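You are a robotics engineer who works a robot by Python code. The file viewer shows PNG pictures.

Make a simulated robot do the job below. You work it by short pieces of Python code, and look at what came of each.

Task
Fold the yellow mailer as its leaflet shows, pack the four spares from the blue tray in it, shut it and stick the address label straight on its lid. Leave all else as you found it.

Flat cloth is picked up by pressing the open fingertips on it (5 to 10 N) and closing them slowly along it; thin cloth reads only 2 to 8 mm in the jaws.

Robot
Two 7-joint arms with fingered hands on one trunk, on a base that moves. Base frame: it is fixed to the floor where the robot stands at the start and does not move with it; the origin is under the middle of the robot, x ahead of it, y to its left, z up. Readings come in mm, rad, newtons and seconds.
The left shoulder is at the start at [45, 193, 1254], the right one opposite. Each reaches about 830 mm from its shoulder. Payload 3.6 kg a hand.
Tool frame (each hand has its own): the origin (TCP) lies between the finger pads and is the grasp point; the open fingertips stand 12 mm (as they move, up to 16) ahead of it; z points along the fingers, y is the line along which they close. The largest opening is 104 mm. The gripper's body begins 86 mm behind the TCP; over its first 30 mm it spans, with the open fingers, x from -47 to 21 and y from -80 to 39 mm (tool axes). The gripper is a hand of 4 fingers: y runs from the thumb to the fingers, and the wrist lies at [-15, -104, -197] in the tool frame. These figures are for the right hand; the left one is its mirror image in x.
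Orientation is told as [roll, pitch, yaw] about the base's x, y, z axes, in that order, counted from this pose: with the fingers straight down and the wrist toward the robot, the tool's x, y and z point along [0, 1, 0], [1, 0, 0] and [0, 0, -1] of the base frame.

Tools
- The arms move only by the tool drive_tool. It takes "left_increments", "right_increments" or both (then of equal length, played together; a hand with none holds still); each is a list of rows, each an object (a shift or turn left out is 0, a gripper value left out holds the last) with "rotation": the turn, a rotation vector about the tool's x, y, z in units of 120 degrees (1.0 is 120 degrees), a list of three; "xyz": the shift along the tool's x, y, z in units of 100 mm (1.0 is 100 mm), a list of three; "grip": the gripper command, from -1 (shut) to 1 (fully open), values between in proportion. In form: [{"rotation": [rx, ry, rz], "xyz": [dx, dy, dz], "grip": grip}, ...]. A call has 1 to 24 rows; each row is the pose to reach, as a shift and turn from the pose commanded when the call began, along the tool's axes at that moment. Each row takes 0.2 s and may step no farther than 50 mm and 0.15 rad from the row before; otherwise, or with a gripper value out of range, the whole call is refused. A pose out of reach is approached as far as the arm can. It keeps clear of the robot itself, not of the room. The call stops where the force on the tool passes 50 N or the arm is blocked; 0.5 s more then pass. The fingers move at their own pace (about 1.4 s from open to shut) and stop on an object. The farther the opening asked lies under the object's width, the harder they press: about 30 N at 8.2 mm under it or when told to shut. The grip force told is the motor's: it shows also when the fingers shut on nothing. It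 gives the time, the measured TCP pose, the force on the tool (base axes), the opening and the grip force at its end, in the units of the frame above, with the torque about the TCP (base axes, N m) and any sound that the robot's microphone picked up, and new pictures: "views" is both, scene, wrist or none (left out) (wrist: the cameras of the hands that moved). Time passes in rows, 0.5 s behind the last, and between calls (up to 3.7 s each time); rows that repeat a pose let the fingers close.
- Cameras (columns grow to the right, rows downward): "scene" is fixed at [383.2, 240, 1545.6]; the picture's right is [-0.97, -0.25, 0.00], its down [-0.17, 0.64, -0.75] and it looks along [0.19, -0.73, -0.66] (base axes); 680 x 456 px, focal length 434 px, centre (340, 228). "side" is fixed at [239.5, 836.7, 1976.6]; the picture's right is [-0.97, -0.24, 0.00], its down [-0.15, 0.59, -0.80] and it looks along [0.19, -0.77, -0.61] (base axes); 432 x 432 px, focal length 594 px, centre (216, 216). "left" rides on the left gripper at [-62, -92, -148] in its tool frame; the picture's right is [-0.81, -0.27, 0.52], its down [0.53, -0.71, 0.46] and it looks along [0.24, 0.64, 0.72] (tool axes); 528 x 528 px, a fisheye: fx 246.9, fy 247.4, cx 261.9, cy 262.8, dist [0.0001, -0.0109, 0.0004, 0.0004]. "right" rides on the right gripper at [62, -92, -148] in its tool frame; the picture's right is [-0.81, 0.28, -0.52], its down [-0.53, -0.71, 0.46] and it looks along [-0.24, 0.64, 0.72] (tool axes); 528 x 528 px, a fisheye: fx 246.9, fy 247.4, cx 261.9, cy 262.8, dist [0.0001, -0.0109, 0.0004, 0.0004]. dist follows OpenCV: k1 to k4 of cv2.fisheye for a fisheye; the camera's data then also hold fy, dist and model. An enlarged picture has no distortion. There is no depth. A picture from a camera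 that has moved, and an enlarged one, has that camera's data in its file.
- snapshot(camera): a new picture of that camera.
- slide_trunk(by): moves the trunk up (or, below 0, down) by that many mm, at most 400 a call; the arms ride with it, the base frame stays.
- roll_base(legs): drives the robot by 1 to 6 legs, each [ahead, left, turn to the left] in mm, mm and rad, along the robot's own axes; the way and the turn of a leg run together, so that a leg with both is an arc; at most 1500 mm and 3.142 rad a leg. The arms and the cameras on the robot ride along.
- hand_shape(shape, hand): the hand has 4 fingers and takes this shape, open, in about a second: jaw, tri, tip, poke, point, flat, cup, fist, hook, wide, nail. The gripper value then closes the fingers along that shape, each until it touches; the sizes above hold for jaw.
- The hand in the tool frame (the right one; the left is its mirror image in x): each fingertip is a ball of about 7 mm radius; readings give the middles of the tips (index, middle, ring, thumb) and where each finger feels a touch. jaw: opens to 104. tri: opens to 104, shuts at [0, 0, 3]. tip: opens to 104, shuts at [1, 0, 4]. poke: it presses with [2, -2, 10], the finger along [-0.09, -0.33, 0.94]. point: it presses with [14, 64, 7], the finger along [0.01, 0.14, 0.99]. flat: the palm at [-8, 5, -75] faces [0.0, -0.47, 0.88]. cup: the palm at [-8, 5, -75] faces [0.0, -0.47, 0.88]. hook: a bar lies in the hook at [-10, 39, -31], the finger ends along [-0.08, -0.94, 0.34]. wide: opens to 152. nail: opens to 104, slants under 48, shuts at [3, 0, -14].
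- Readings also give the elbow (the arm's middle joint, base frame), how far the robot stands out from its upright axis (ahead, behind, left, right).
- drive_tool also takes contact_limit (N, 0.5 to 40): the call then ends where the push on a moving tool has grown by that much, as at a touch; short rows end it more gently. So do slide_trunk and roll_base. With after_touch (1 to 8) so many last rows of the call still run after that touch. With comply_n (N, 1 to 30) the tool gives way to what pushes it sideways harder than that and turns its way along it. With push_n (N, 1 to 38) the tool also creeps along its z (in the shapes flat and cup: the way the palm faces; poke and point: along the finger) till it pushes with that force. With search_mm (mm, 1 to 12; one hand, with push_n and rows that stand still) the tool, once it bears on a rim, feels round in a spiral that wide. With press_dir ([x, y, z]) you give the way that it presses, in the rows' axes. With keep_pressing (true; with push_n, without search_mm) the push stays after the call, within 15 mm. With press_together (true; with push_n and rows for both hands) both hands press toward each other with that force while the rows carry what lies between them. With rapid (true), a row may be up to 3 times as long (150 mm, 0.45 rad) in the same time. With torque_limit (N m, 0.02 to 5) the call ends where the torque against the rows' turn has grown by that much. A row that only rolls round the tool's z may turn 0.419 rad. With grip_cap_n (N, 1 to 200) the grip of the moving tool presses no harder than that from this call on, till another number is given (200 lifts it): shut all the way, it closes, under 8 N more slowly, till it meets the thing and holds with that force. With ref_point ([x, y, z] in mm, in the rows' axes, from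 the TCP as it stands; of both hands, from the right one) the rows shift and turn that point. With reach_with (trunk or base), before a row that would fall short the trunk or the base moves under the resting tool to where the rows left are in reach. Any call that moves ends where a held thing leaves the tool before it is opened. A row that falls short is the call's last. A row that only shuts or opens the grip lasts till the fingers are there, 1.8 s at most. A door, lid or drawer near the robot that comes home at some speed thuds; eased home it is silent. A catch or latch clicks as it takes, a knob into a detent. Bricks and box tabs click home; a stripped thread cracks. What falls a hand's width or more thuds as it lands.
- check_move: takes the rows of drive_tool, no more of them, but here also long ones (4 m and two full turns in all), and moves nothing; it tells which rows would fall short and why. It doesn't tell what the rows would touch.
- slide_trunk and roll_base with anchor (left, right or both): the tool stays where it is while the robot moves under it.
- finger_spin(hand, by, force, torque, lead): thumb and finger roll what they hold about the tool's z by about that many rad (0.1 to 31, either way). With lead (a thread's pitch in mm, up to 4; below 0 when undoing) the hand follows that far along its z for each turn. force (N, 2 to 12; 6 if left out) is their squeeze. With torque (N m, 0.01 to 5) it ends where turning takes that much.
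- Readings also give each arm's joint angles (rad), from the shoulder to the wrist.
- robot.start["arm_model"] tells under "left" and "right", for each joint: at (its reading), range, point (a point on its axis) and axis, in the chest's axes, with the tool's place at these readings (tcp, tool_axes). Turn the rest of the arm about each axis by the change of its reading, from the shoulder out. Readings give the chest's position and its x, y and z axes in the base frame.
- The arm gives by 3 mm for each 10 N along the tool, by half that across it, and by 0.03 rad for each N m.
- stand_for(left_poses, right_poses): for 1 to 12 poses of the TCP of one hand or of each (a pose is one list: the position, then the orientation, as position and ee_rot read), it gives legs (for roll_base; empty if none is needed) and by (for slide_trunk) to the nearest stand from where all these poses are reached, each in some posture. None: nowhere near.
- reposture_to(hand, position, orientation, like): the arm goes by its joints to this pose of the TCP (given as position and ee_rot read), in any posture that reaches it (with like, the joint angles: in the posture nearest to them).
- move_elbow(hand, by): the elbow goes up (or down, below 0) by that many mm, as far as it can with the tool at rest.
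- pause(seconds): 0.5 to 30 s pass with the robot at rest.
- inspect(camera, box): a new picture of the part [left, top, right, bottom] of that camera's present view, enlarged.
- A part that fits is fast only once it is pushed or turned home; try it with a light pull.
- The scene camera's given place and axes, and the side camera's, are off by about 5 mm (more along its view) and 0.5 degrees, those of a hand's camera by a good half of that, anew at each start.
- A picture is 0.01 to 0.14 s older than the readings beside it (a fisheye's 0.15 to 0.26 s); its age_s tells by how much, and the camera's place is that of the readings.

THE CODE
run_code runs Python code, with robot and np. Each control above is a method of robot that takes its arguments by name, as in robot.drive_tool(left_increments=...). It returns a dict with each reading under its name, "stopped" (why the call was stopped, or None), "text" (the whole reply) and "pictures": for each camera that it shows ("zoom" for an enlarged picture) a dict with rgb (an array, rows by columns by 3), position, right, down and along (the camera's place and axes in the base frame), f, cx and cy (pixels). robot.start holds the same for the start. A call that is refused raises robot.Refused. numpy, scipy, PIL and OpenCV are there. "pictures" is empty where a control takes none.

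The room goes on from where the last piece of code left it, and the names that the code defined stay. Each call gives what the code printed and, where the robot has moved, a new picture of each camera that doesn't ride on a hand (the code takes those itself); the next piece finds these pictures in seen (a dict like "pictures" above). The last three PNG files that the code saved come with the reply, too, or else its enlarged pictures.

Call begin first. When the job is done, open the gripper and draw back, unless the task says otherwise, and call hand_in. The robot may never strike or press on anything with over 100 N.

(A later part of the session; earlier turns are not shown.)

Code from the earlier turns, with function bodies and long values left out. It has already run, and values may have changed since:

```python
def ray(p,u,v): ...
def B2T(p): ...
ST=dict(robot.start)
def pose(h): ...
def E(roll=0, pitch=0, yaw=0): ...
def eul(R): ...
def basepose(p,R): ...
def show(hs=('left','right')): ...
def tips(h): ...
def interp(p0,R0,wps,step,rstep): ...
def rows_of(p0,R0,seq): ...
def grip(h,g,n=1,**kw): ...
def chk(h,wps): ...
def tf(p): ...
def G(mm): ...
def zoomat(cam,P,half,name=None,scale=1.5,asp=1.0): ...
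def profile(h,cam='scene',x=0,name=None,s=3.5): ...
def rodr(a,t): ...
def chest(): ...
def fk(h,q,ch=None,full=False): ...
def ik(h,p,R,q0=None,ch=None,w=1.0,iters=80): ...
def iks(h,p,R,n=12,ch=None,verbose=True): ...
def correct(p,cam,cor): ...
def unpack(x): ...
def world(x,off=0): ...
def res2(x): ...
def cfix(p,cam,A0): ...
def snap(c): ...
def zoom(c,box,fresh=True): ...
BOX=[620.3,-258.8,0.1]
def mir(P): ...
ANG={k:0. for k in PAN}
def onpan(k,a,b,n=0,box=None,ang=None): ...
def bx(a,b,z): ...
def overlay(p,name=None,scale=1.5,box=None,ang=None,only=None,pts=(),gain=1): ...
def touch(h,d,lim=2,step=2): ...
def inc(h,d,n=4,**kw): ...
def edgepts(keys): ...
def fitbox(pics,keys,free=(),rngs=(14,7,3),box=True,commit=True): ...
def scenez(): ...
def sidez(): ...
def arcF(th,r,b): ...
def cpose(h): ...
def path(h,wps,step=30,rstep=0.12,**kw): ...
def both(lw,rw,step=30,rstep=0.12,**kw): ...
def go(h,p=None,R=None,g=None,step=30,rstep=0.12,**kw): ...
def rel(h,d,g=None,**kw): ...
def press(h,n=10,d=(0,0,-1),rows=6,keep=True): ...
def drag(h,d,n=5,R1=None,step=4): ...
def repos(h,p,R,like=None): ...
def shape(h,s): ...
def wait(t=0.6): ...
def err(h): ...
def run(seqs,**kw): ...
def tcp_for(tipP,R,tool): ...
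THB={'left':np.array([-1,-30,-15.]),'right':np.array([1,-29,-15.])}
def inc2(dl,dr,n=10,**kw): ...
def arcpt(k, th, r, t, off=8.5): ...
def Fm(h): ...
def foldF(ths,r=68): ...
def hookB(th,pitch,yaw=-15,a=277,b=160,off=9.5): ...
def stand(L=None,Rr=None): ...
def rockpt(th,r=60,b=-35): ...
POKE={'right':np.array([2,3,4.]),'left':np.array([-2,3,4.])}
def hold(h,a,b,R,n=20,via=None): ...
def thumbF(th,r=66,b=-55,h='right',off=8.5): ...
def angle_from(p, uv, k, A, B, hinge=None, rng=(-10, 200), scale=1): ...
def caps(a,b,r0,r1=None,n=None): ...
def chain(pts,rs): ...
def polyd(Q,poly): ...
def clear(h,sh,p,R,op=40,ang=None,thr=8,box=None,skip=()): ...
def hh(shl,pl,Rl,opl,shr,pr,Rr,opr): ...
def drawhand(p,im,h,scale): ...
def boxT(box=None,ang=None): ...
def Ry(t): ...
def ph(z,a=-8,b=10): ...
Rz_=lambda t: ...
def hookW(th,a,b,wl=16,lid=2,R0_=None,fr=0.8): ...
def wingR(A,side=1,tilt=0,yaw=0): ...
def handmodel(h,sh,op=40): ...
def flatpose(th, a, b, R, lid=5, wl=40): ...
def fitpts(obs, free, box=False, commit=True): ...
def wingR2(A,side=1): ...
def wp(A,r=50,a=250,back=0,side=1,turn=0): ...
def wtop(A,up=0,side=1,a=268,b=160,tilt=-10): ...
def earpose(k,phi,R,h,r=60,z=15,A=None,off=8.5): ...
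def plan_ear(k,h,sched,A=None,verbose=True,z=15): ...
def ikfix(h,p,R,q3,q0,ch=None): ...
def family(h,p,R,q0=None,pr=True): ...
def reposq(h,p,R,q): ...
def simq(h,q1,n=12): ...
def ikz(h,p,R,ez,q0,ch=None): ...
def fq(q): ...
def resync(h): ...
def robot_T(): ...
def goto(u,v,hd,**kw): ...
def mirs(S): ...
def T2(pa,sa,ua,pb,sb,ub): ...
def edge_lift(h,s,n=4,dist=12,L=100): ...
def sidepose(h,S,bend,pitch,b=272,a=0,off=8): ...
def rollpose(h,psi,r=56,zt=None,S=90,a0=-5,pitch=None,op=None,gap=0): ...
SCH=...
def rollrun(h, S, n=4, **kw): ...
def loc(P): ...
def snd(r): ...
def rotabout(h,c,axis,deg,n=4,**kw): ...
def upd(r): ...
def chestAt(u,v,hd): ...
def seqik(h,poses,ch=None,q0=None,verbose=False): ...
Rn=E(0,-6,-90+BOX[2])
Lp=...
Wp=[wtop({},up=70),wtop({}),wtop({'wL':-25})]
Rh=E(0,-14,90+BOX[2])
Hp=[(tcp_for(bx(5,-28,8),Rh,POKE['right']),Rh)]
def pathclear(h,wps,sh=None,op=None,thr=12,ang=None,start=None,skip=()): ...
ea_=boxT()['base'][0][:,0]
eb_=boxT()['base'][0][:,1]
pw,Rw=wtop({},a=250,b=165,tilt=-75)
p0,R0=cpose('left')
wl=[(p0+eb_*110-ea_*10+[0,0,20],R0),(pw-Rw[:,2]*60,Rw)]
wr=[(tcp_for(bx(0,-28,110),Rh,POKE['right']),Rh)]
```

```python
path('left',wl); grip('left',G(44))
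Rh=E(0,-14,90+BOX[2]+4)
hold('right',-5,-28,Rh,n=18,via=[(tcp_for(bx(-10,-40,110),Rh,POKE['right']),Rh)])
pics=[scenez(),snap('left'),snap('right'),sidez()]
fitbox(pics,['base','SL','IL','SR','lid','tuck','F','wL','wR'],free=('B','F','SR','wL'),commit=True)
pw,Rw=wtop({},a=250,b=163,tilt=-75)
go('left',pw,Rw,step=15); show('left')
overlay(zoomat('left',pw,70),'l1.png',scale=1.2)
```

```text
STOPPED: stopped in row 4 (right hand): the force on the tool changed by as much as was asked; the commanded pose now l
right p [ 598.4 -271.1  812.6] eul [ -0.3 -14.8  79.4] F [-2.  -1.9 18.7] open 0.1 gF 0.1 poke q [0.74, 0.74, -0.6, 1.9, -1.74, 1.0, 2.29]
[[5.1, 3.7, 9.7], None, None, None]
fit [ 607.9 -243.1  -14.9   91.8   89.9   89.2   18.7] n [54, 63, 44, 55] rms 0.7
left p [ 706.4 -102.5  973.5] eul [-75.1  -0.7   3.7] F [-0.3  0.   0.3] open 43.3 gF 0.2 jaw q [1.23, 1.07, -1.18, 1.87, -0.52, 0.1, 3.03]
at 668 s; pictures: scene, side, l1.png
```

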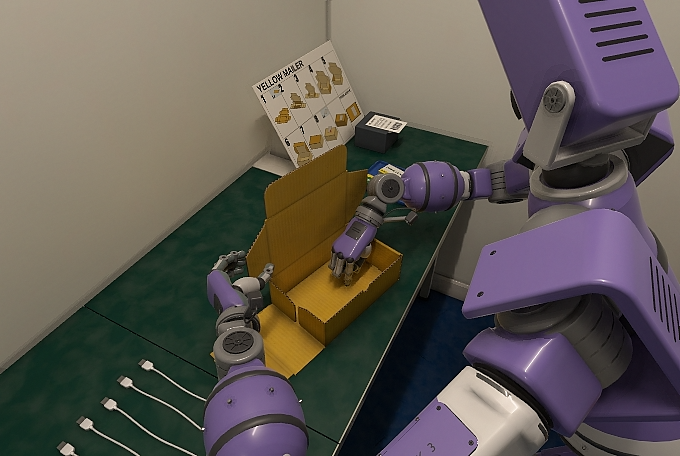

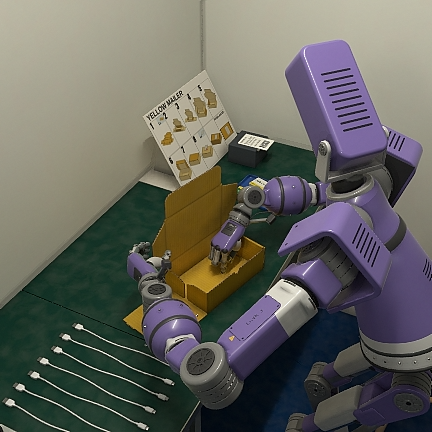

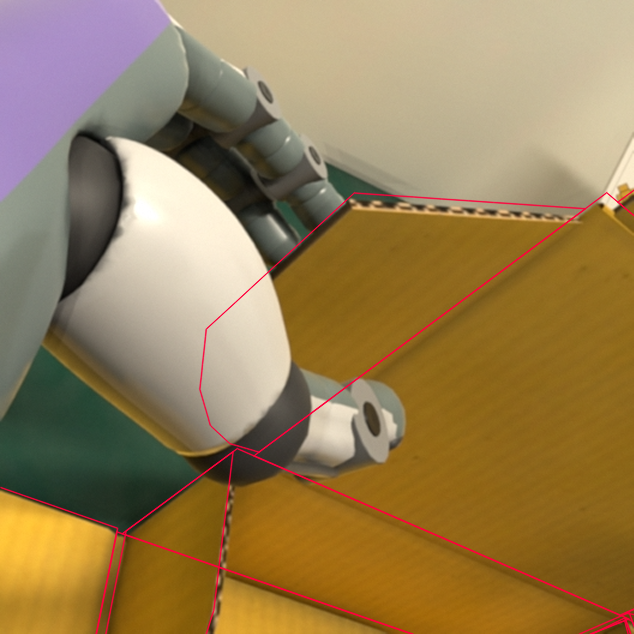

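```python
grip('left',-1,n=2,grip_cap_n=8)
w0=ANG['wL']
wl=[wtop({'wL':w},a=250,b=163,tilt=-75) for w in np.linspace(w0,-28,7)[1:]]
print(chk('left',wl))
path('left',wl,step=6,rstep=0.06); show()
grip('left',G(50),n=2); wait(1)
ANG['wL']=-15
pics=[scenez(),snap('left'),snap('right'),sidez()]
fitbox(pics,['base','SL','IL','SR','lid','tuck','F','wL','wR'],free=('B','F','SR','wL'),commit=True)
overlay(pics[0],'s1.png',scale=1.5)
```

```text
every row is in reach
left fingertips at the last pose, as now bent (base frame): [[697.0, -286.0, 978.0], [702.0, -284.0, 962.0], [706.0, -279.0, 947.0], [691.0, -273.0, 972.0]]
left p [ 743.1 -114.6  973.6] eul [-74.7  -0.7 -42.9] F [1.2 5.  1.6] open 0.0 gF 8.6 jaw q [1.67, 0.39, -1.42, 0.5, -0.37, 1.52, 2.7]
right p [ 598.1 -269.   813.5] eul [ -0.4 -14.9  79.3] F [-0.   5.1 18.5] open 0.1 gF 0.1 poke q [0.74, 0.74, -0.6, 1.9, -1.74, 1.0, 2.29]
fit [ 607.9 -243.6  -15.1   88.4   91.2   87.8   -2.9] n [42, 34, 38, 85] rms 0.63
at 680 s; pictures: scene, side, s1.png
```

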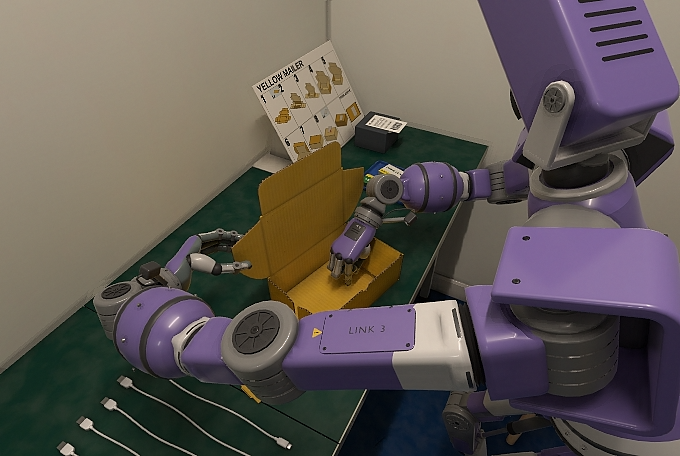

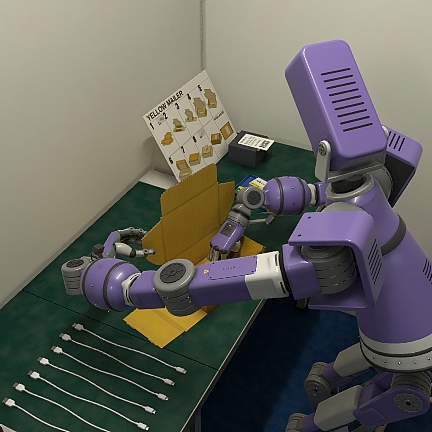

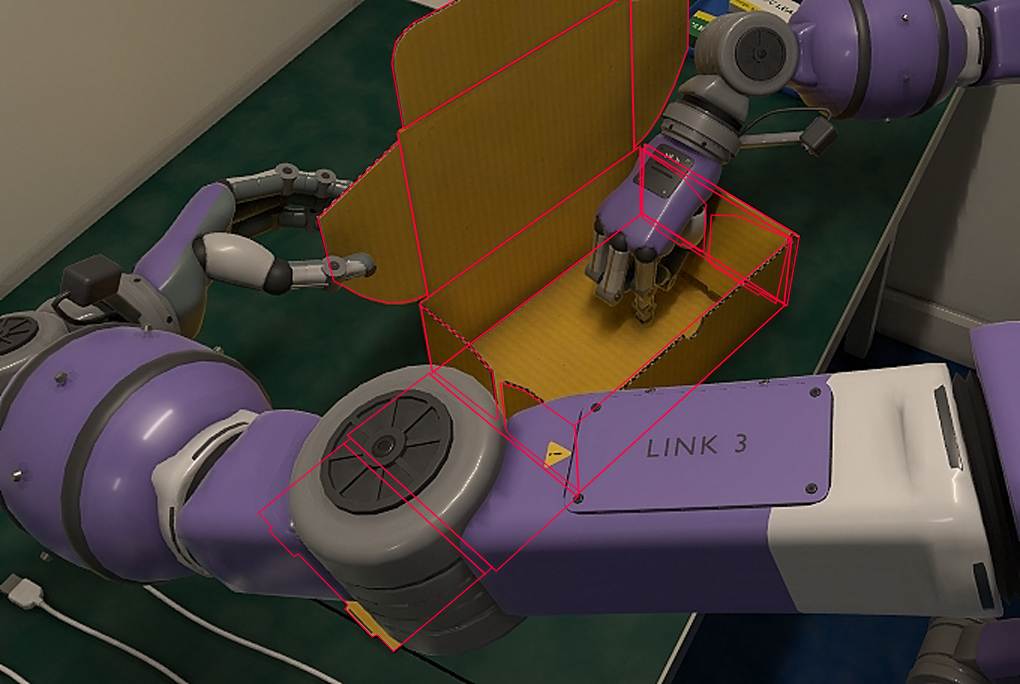

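```python
zoomat('scene',bx(0,-100,30),110,'s1.png',scale=1.5)
zoomat('right',bx(-30,-100,30),90,'r1.png',scale=1.5)
zoomat('side',bx(0,-100,30),110,'d1.png',scale=1.5)
```

```text
at 680 s; pictures: s1.png, r1.png, d1.png
```

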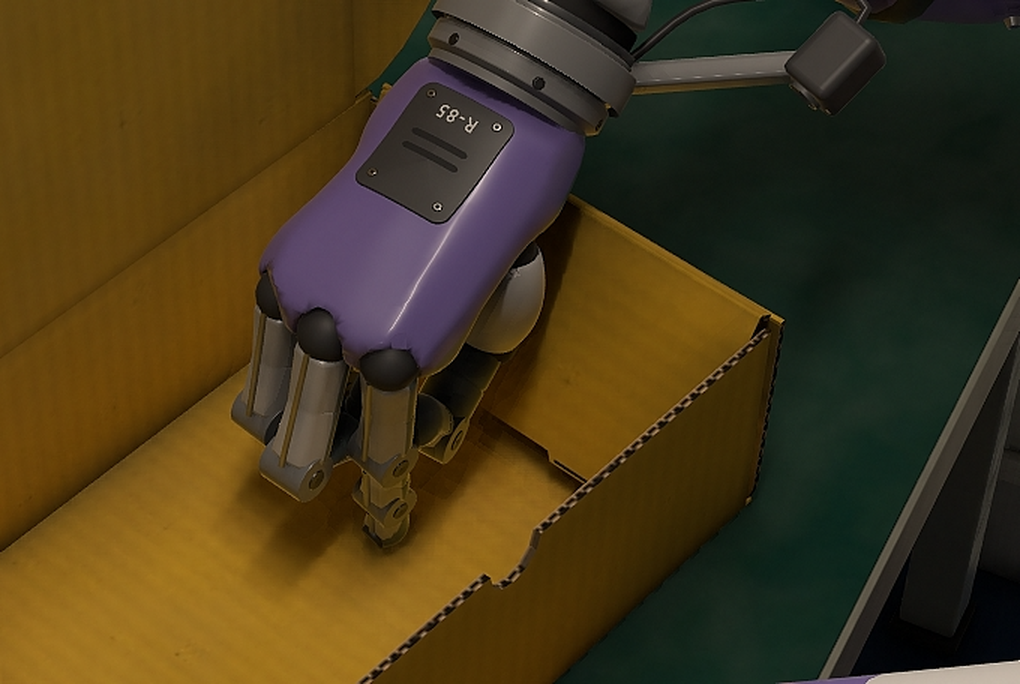

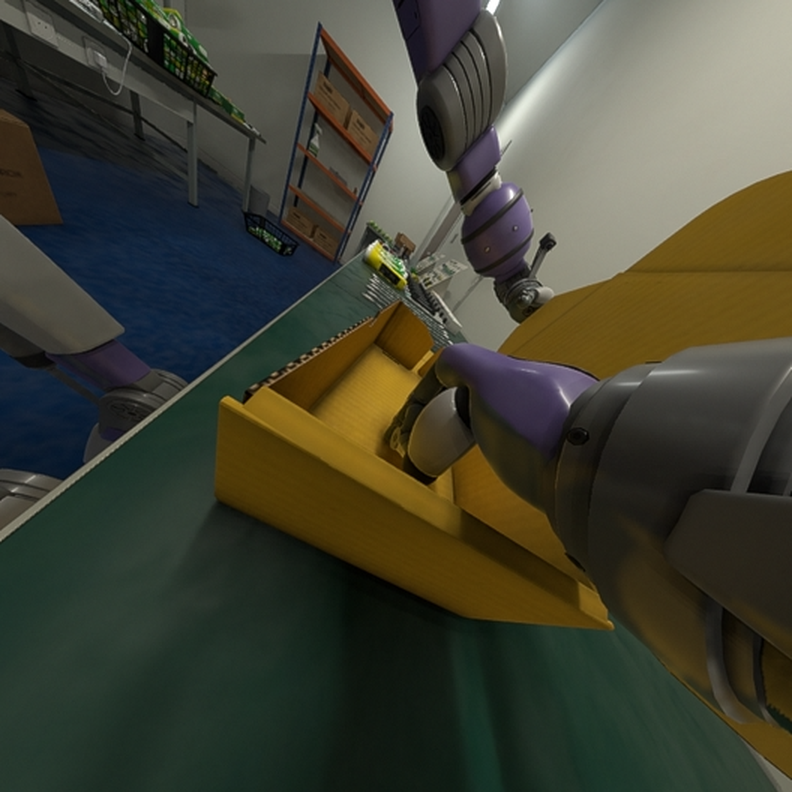

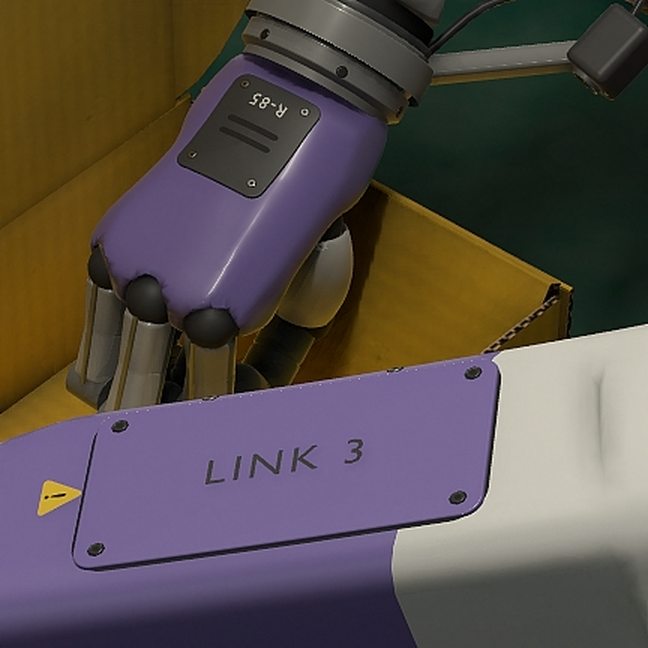

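```python
z=zoomat('right',bx(-76,-118,77),12,'r1.png',scale=1.5); print(loc(z['position'])); ZR=z
z=zoomat('scene',bx(-76,-118,72),14,'s1.png',scale=1.3); ZS=z
```

```text
[ -55.2 -152.6  125.9]
at 680 s; pictures: r1.png, s1.png
```

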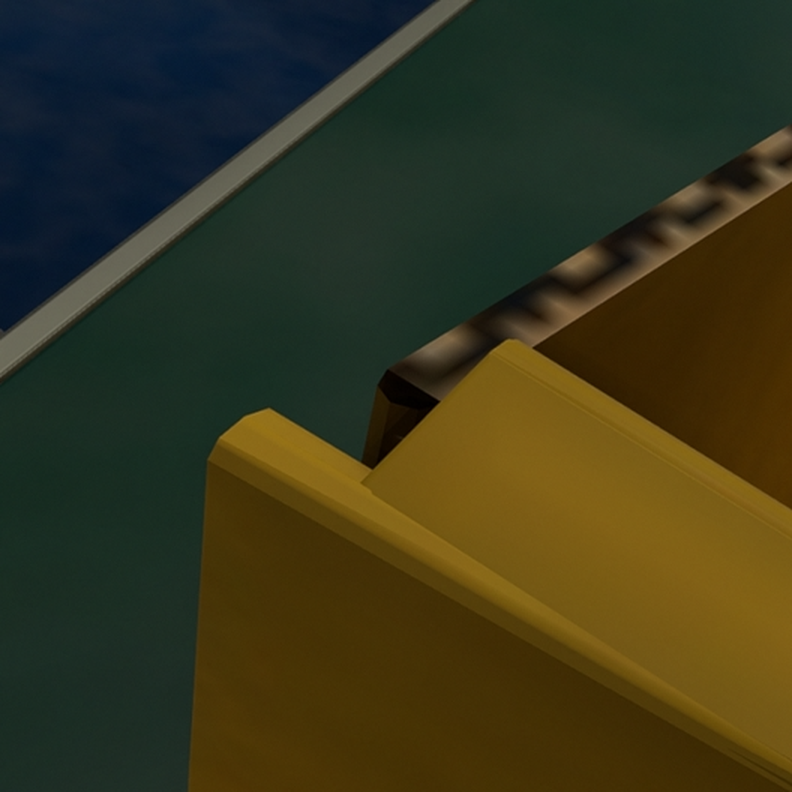

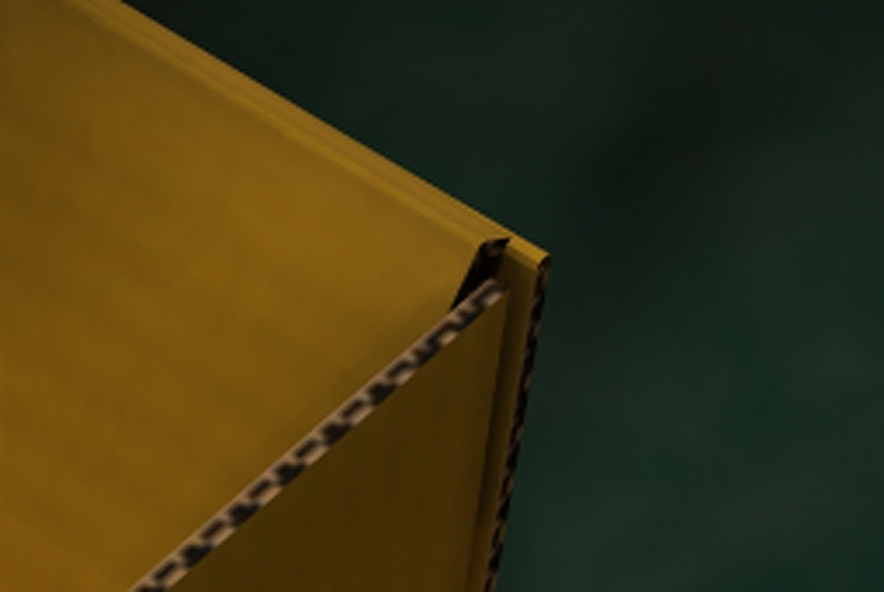

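```python
def onplane(p,uv,axis,val,scale=1.5):
    o,d=ray(p,uv[0]/scale,uv[1]/scale); T=boxT()['base']; o=(o-T[1])@T[0]; d=d@T[0]; t=(val-o[axis])/d[axis]; return o+t*d
for a_ in (-76.5,):
    A=onplane(ZR,(367,480),0,a_); B_=onplane(ZR,(497,345),0,a_); print(A,B_,np.degrees(np.arctan2(B_[2]-A[2],B_[1]-A[1])))
    A=onplane(ZR,(388,370),0,a_); B_=onplane(ZR,(785,127),0,a_); print(A,B_,np.degrees(np.arctan2(B_[2]-A[2],B_[1]-A[1])))
A=onplane(ZR,(388,370),2,78.5); B_=onplane(ZR,(785,127),2,78.5); print(A,B_)
A=onplane(ZR,(440,400),2,78.5); print(A)
z=zoomat('scene',bx(0,-100,30),110); 
for T_,I_ in ((60,97),(55,105)):
    overlay(z,'s%d.png'%T_,scale=1.5,ang={'TR':T_,'IR':I_},only=['SR','TR','IR'])
```

```text
[ -76.5 -122.1   75. ] [ -76.5 -116.5   78.9] 35.293181759439186
[ -76.5 -122.2   81.9] [-76.5 -98.6  82.5] 1.4744470787550537
[ -78.1 -119.8   78.5] [-78.5 -93.6  78.5]
[ -76.1 -119.8   78.5]
at 680 s; pictures: s60.png, s55.png
```

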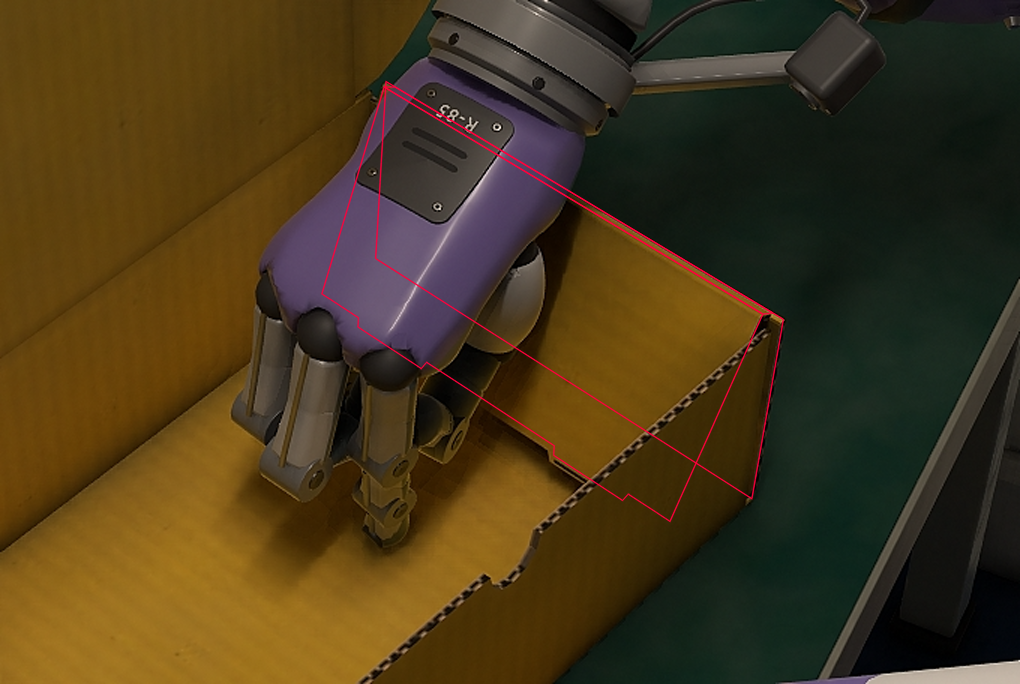

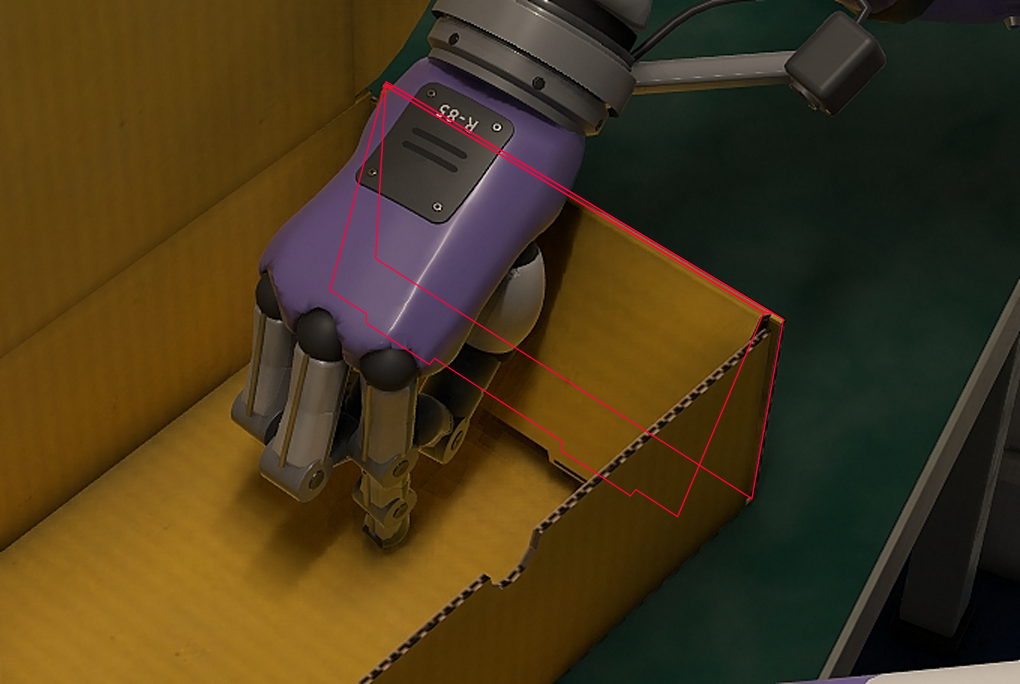

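```python
ANG['TR']=74; ANG['IR']=106; ANG['SR']=90
Rp=E(0,0,90+BOX[2]); pp=tcp_for(bx(36,-117,81.5),Rp,[-11,18,-24.5])
print(clear('right','point',pp,Rp,0), seqik('right',[(pp,Rp)]))
for a_ in (-25,-40):
  for roll in (0,10,20):
    for pit in (-25,-40,-50):
      for dy in (0,15):
        R=E(roll,pit,-90+BOX[2]+dy); p=tcp_for(bx(a_,-108.5,18),R,POKE['left'])
        c={k:v for k,v in clear('left','poke',p,R,0,thr=5).items() if not k.startswith('itip')}
        d=hh('poke',p,R,0,'point',pp,Rp,0)
        if d>8 and not c: print(a_,roll,pit,dy,d,seqik('left',[(p,R)],q0=[1.1,0.36,-0.87,1.42,-1.49,1.27,1.84]))
```

```text
{'curl-eBR': 6, 'curl-SR': 2, 'curl-TR': 0, 'curl-IR': 0} [(0.0, 0.49, 1071)]
at 680 s; pictures: none, as the robot has not moved
```

```python
for a_,roll,pit,dy in [(-40,0,-25,0),(-40,10,-40,0),(-50,10,-40,-15),(-45,15,-30,-15),(-55,10,-35,-20),(-30,10,-45,-10)]:
    R=E(roll,pit,-90+BOX[2]+dy); p=tcp_for(bx(a_,-108.5,18),R,POKE['left'])
    c={k:v for k,v in clear('left','poke',p,R,0,thr=5).items() if not k.startswith('itip')}
    print(a_,roll,pit,dy,hh('poke',p,R,0,'point',pp,Rp,0),c)
for a_,roll,pit in [(-45,0,0),(-45,10,0),(-45,20,0),(-45,15,-10)]:
    R=E(roll,pit,-90+BOX[2]); p=bx(a_,-119.5,28)
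    print('jaw',a_,roll,pit,hh('jaw',p,R,12,'point',pp,Rp,0),clear('left','jaw',p,R,12,thr=3),seqik('left',[(p,R)],q0=[1.1,0.36,-0.87,1.42,-1.49,1.27,1.84]))
```

```text
-40 0 -25 0 -3 {'index-eFR': -3, 'index-SR': 3, 'index-TR': -1, 'index-IR': -3, 'curl-eFR': -9, 'curl-SR': -9, 'curl-TR': -8, 'curl-IR': -10}
-40 10 -40 0 12 {'palm-F': -1, 'wrist-F': -14, 'wrist-eFL': -10, 'cam-F': 1, 'index-eFR': 3, 'index-IR': 2, 'curl-eFR': -2, 'curl-SR': 4, 'curl-TR': 4, 'curl-IR': -2}
-50 10 -40 -15 13 {'wrist-eFL': -5, 'cam-F': -7, 'index-eFR': 5, 'index-IR': 3, 'curl-eFR': -3, 'curl-SR': 3, 'curl-TR': 2, 'curl-IR': -4}
-45 15 -30 -15 19 {'index-F': 3, 'index-eFR': 2, 'index-IR': 1, 'curl-eFR': -10, 'curl-SR': -5, 'curl-TR': -5, 'curl-IR': -9}
-55 10 -35 -20 15 {'cam-F': -16, 'index-F': 1, 'index-eFR': 4, 'index-IR': 2, 'curl-eFR': -7, 'curl-SR': -2, 'curl-TR': -3, 'curl-IR': -8}
-30 10 -45 -10 -3 {'wrist-eBL': -14, 'wrist-eFL': -22, 'cam-F': -11, 'index-eFR': 4, 'index-IR': 5, 'curl-eFR': 0, 'curl-IR': 1}
jaw -45 0 0 3 {'index-SR': 0, 'itip-SR': 0, 'mid-SR': 1, 'ttip-eFR': 3, 'ttip-IR': 2} [(0.0, 0.43, 983)]
jaw -45 10 0 14 {'index-SR': 0, 'itip-SR': 0, 'mid-SR': 1, 'ttip-eFR': 2, 'ttip-IR': 2} [(0.0, 0.49, 950)]
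jaw -45 20 0 23 {'index-SR': 0, 'itip-SR': 0, 'mid-SR': 1, 'thumb-F': 0, 'ttip-eFR': 2, 'ttip-IR': 2} [(0.0, 0.41, 925)]
jaw -45 15 -10 19 {'index-SR': -1, 'index-TR': 2, 'itip-SR': -1, 'mid-SR': 1, 'ttip-eFR': 2, 'ttip-IR': 1} [(0.0, 0.61, 923)]
at 680 s; pictures: none, as the robot has not moved
```

```python
ANG['TR']=57; ANG['IR']=98; ANG['SR']=88
p0,R0=cpose('left')
pw,Rw=wtop({'wL':19},a=250,b=163,tilt=-75)
Rl=E(10,-10,-90+BOX[2])
wl=[(p0-R0[:,2]*55,R0),(pw-Rw[:,2]*80,Rw),(bx(-30,230,130),Rl)]
print(chk('left',wl),pathclear('left',wl,op=50))
path('left',wl); shape('left','point'); show('left'); print(ST['left_fingertips'])
zoomat('scene',pose('left')[0]+[0,0,40],90,'s1.png',scale=1.3)
zoomat('right',pose('left')[0]+[0,0,40],90,'r1.png',scale=1.3)
```

```text
left hand would fall short: row 1 (row 1: the arm is stretched; short by 42.0 mm and 0.0 rad; another posture of the arm reaches the last pose; with reach_with the robot looks for a place from which the rows are in reach)
left fingertips at the last pose, as now bent (base frame): [[601.0, -183.0, 933.0], [616.0, -190.0, 936.0], [629.0, -197.0, 943.0], [636.0, -128.0, 924.0]] {'thumb-wL': 8, 'ttip-wL': 5}
  >> left hand out of reach, approached as far as the arm can: row 1 (row 1: the arm is stretched; short by 12.0 mm and 0.0 rad)
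left p [ 752.1 -106.2  978.1] eul [-74.7  -0.6 -43. ] F [ 0.1 -0.7  0.3] open 0.1 gF 0.2 point q [1.71, 0.25, -1.35, 0.17, -0.44, 1.7, 2.65]
[[-13.5, 64.1, -1.2], [8.8, -7.0, -52.0], [24.7, -11.1, -56.8], [-19.0, 34.6, -27.5]]
at 683 s; pictures: scene, side, s1.png, r1.png
```

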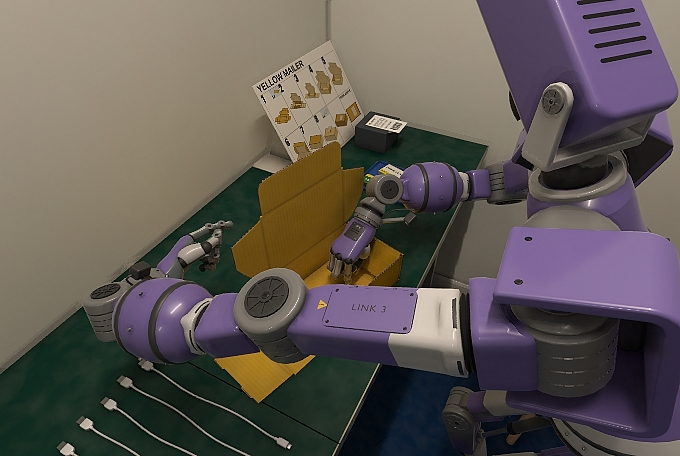

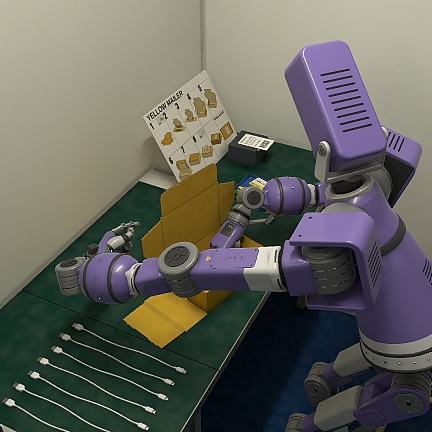

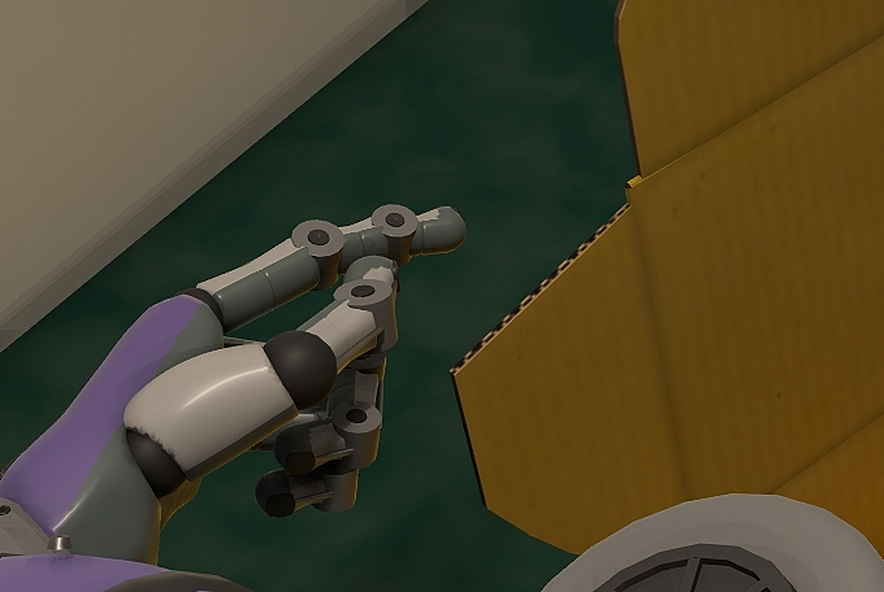

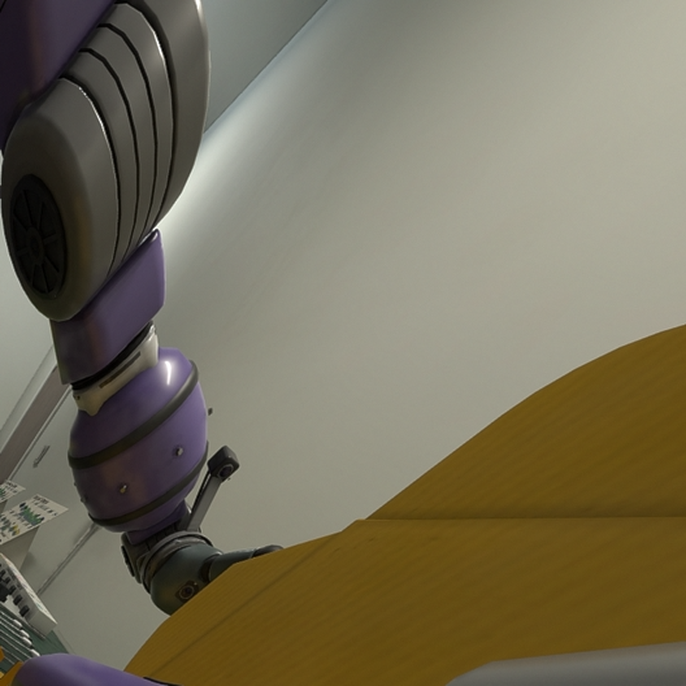

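```python
def ok(h,wps):
    t=chk(h,wps); good=str(t).startswith('every row'); 
    if not good: print(str(t)[:400])
    return good
resync('left'); p0,R0=cpose('left'); W0=p0+R0@np.array([15,-104,-197.]); print(loc(p0),loc(W0), loc(tips('left')[0]))
# swing the hand about the vertical through the wrist, away from the wing
for d in (20,35,50):
    Q=rodr(np.array([0,0,1.]),np.radians(d)); print(d,loc(W0+Q@(p0-W0)))
wl=[]
for d,db,da in ((15,15,-10),(30,35,-45),(46,60,-110)):
    Q=rodr(np.array([0,0,1.]),np.radians(d)); wl.append((p0+eb_*db+ea_*da*0.4,Q@R0))
wl.append((bx(-30,235,135),Rl))
print(ok('left',wl),pathclear('left',wl))
```

```text
[103.3 170.3 175.6] [101.7 390.6 211.9] [157.1 137.8 189.8]
20 [178.5 184.2 175.6]
35 [229.3 211.1 175.6]
50 [271.5 250.2 175.6]
True {}
at 683 s; pictures: scene, side
```

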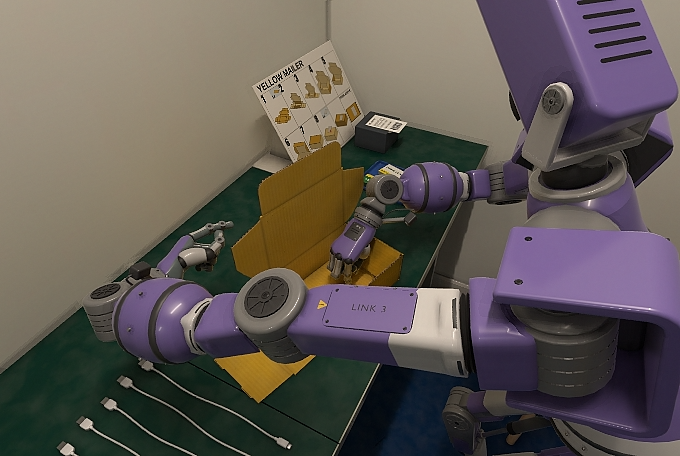

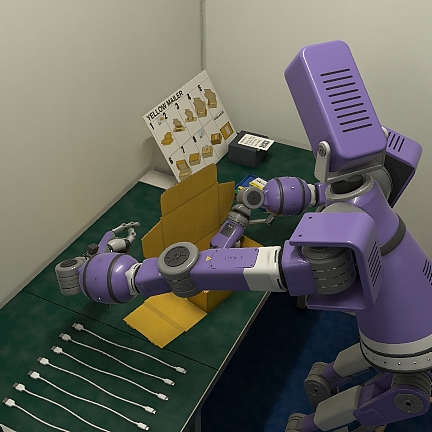

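```python
path('left',wl); show('left')
Rl=E(0,0,-90+BOX[2]); go('left',bx(-30,200,130),Rl)
shape('left','fist'); print(ST['left_fingertips'])
a=zoomat('left',pose('left')[0]+[0,0,40],70,'l1.png',scale=1.3)
zoomat('right',pose('left')[0]+[0,0,40],70,'r1.png',scale=1.3)
zoomat('scene',pose('left')[0]+[0,0,40],70,'s1.png',scale=1.0)
```

```text
left p [639.1  -9.9 938.8] eul [  10.5   -9.9 -104.9] F [ 0.  -0.1  0.5] open 0.1 gF 0.1 point q [1.55, 1.07, -1.19, 1.69, -1.02, 1.21, 1.67]
[[-5.1, -5.3, -53.8], [8.9, -7.0, -55.3], [25.0, -8.9, -58.4], [-19.9, 22.2, -19.9]]
at 692 s; pictures: scene, side, l1.png, r1.png, s1.png
```

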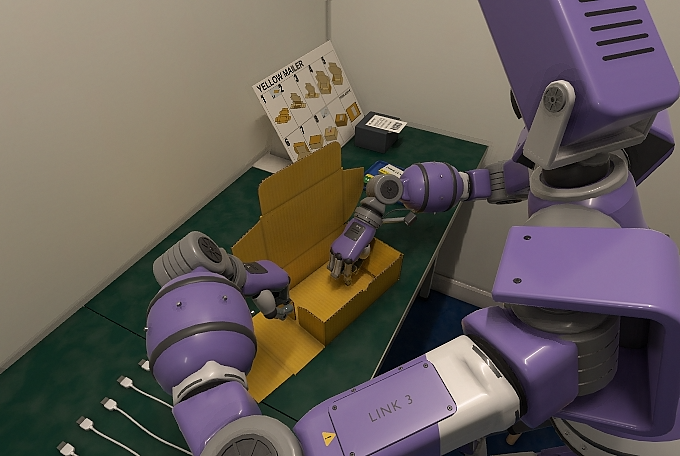

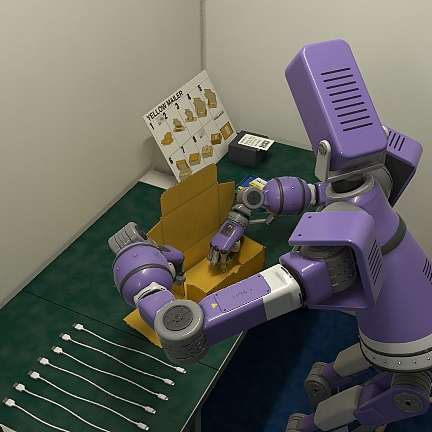

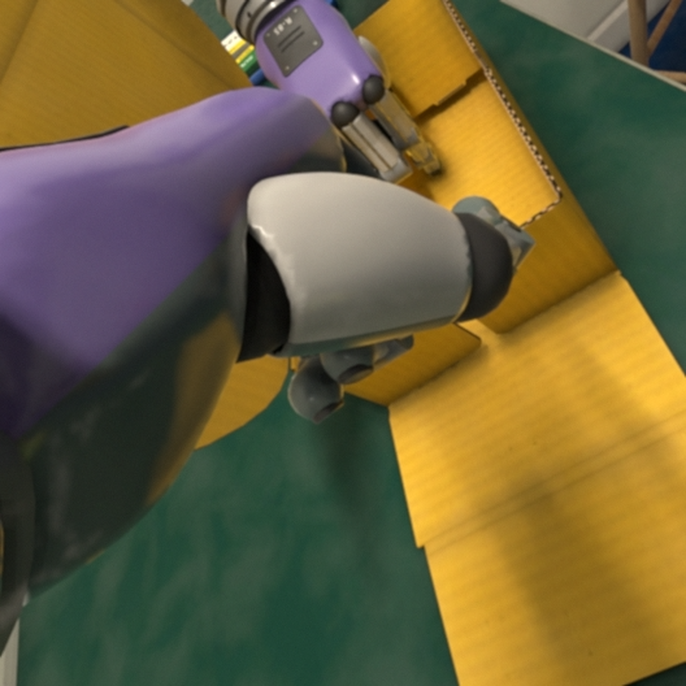

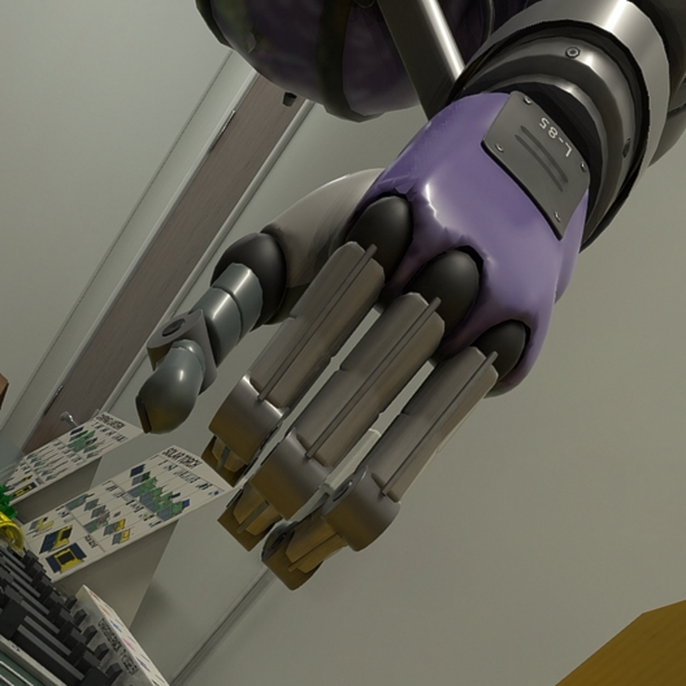

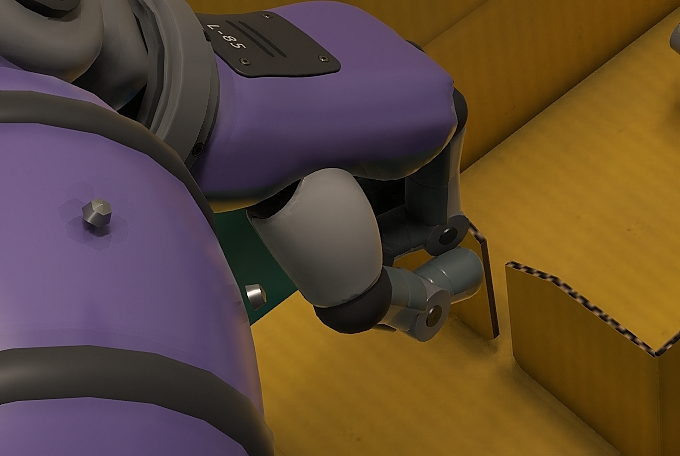

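```python
rel('right',[0,0,12],step=4); resync('right')
Rr=E(0,0,90+BOX[2])
wr=[(bx(-5,-40,115),cpose('right')[1]),(bx(10,-100,125),Rr)]
print(ok('right',wr),pathclear('right',wr)); path('right',wr)
shape('right','jaw'); grip('right',G(64))
pics=[scenez(),snap('left'),snap('right'),sidez()]
fitbox(pics,['base','SL','IL','SR','lid','tuck','F','wL','wR'],free=('B','F','SR','wL'),commit=True)
overlay(zoomat('left',bx(0,-100,40),100),'l1.png',scale=1.5)
Rr=E(0,0,90+BOX[2]); wr=[(bx(24,-104,100),Rr),(bx(24,-104,28),Rr)]
print(pathclear('right',wr,op=64))
```

```text
True {}
fit [ 611.3 -244.8  -14.5   89.3   80.1   88.2   -5.5] n [42, 86, 34, 55] rms 0.94
{'palm-lid': 9, 'ttip-SR': 8, 'ttip-TR': 9, 'palm-wR': 10, 'wrist-wR': 3, 'thumb-SR': 2, 'thumb-TR': 2, 'mid-lid': 11, 'thumb-IR': 6, 'thumb-eBR': 10}
at 698 s; pictures: scene, side, l1.png
```

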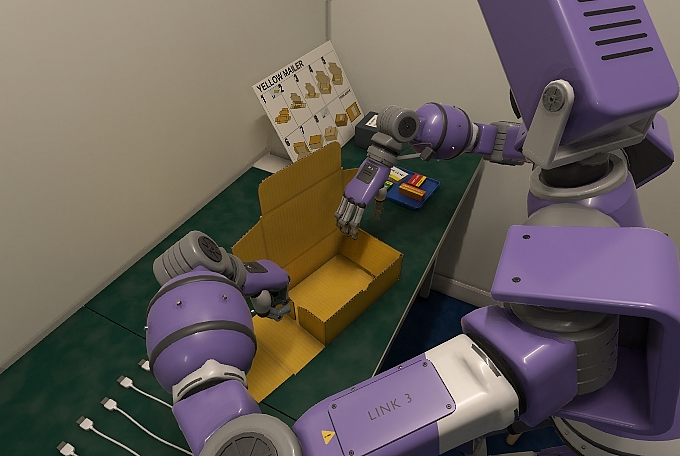

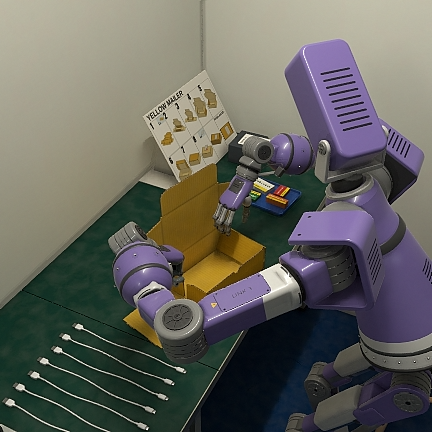

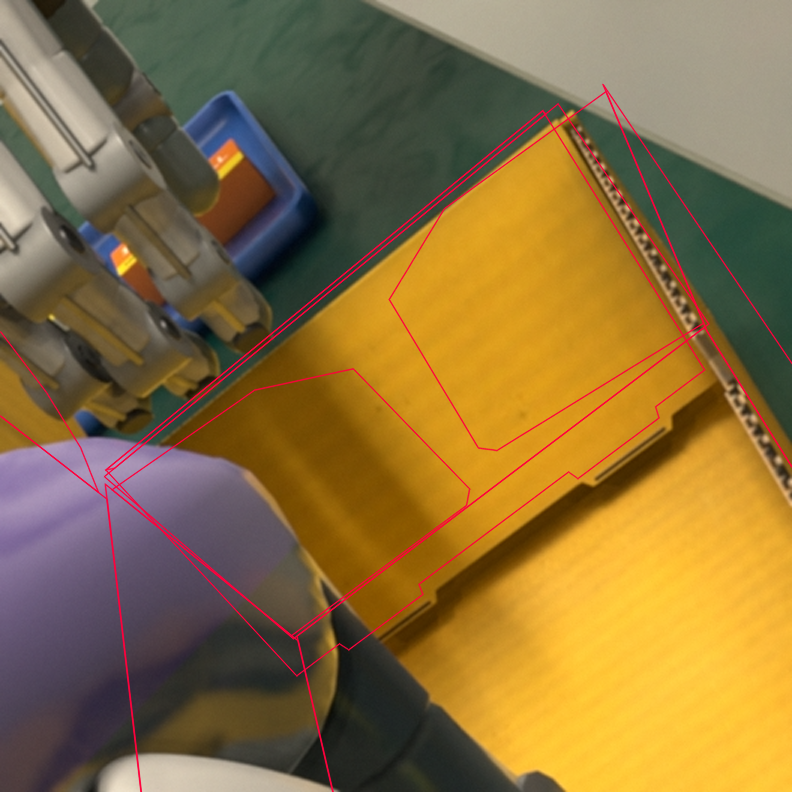

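```python
BOX[:]=[607.9,-243.6,-15.1]; ANG.update(F=91,B=88.4,SR=88,wL=-3)
fitbox(pics,['base','SL','IL','SR','lid','tuck','F','wL','wR'],free=('B','SR','wL'),rngs=(5,3),commit=True)
overlay(zoomat('left',bx(0,-100,40),100),'l1.png',scale=1.2)
Rr=E(-5,0,90+BOX[2]); wr=[(bx(22,-108,100),Rr),(bx(26,-108,28),Rr)]
print(pathclear('right',wr,op=64)); path('right',wr,step=20)
run({'right':[(bx(26,-108-10.5*t,28-2*t),Rr,G(64-46*t)) for t in np.linspace(0.1,1,10)]})
grip('right',-1,n=3,grip_cap_n=4); show('right'); print([loc(t) for t in tips('right')])
ANG.update(TR=74,IR=106)
zoomat('left',bx(-42,-117,3),22,'l2.png',scale=1.2)
```

```text
fit [ 610.3 -244.5  -14.7   89.    88.1   -4.5] n [42, 86, 40, 54] rms 0.91
{'thumb-SR': 5, 'thumb-TR': 5, 'ttip-SR': 12, 'itip-IR': 11, 'mid-IR': 12, 'thumb-IR': 9}
right p [ 605.9 -365.8  826.4] eul [-5.   0.  75.3] F [-0.6  0.2  0.3] open 11.9 gF 3.7 jaw q [0.76, 0.94, -0.56, 2.01, -1.86, 1.1, 2.44]
[array([  20.9, -106.4,   19.4]), array([  38. , -105.6,   21.7]), array([  53.6, -104.7,   26.4]), array([  26.9, -128.3,   20.7])]
at 703 s; pictures: scene, side, l1.png, l2.png
```

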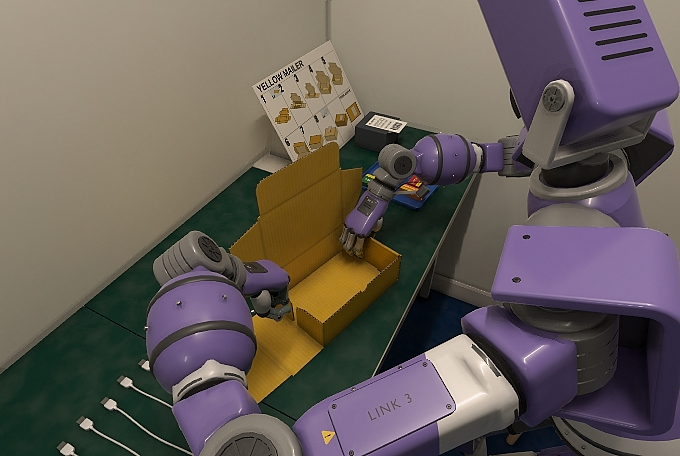

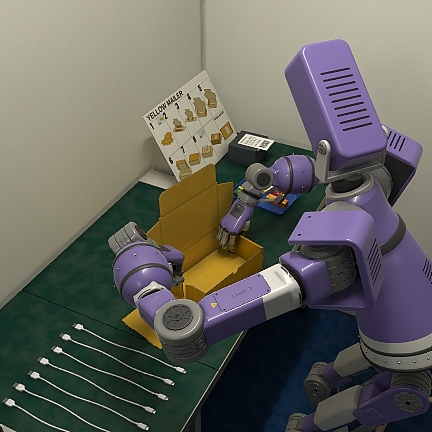

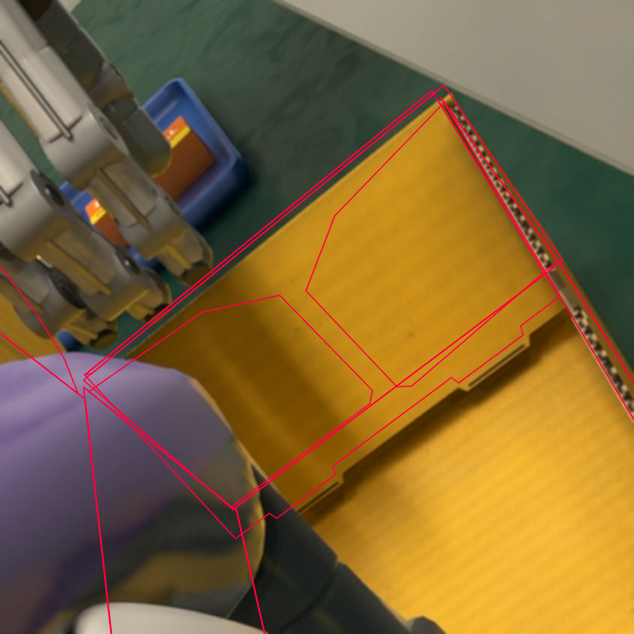

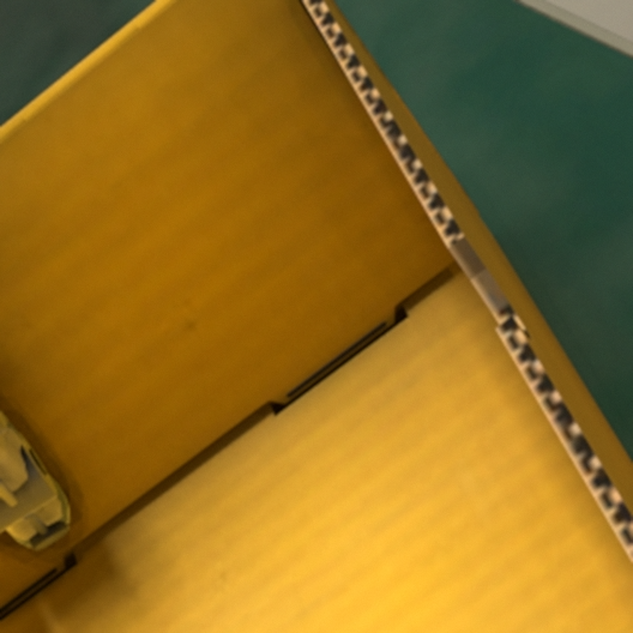

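```python
pics=[scenez(),snap('left'),snap('right'),sidez()]
fitbox(pics,['base','SL','IL','SR','lid','tuck','F','wL','wR'],free=('B','SR','wL'),rngs=(7,5,3),commit=True)
_hm2=handmodel
def handmodel(h,sh,op=40):
    if sh!='fist': return _hm2(h,sh,op)
    S={k:v for k,v in _hm2('right','poke',0).items() if k in('palm','wrist','cam','curl')}
    S['index']=np.array(chain([(9,32,-73),(6,27,-38),(5,0,-38),(5,-5,-54)],[10,9,8,7]))
    S['thumb']=np.array(chain([(0,-28,-88),(18,-25,-40),(20,2,-22),(20,22,-20)],[14,11,9,8]))
    if h=='left':
        S={k:v*[-1,1,1,1] for k,v in S.items()}
    return S
Rl=E(3,0,-90+BOX[2]); pl=tcp_for(bx(-60,-117.5,81.5),Rl,[-20,12,-12.5])
wl=[(bx(-35,60,140),Rl),(pl+[0,0,45],Rl),(pl+[0,0,10],Rl)]
print(ok('left',wl+[(pl,Rl)]),pathclear('left',wl+[(pl,Rl)]),hh('fist',pl,Rl,0,'jaw',*pose('right'),12))
```

```text
fit [ 612.2 -241.3  -14.8   88.8   89.5   -4.1] n [37, 85, 5, 61] rms 1.04
True {'thumb-SR': 2, 'thumb-TR': 1, 'thumb-IR': 1, 'thumb-F': 11, 'thumb-eFR': 5} -4
at 703 s; pictures: scene, side, 945_zoom.png, 948_zoom.png
```

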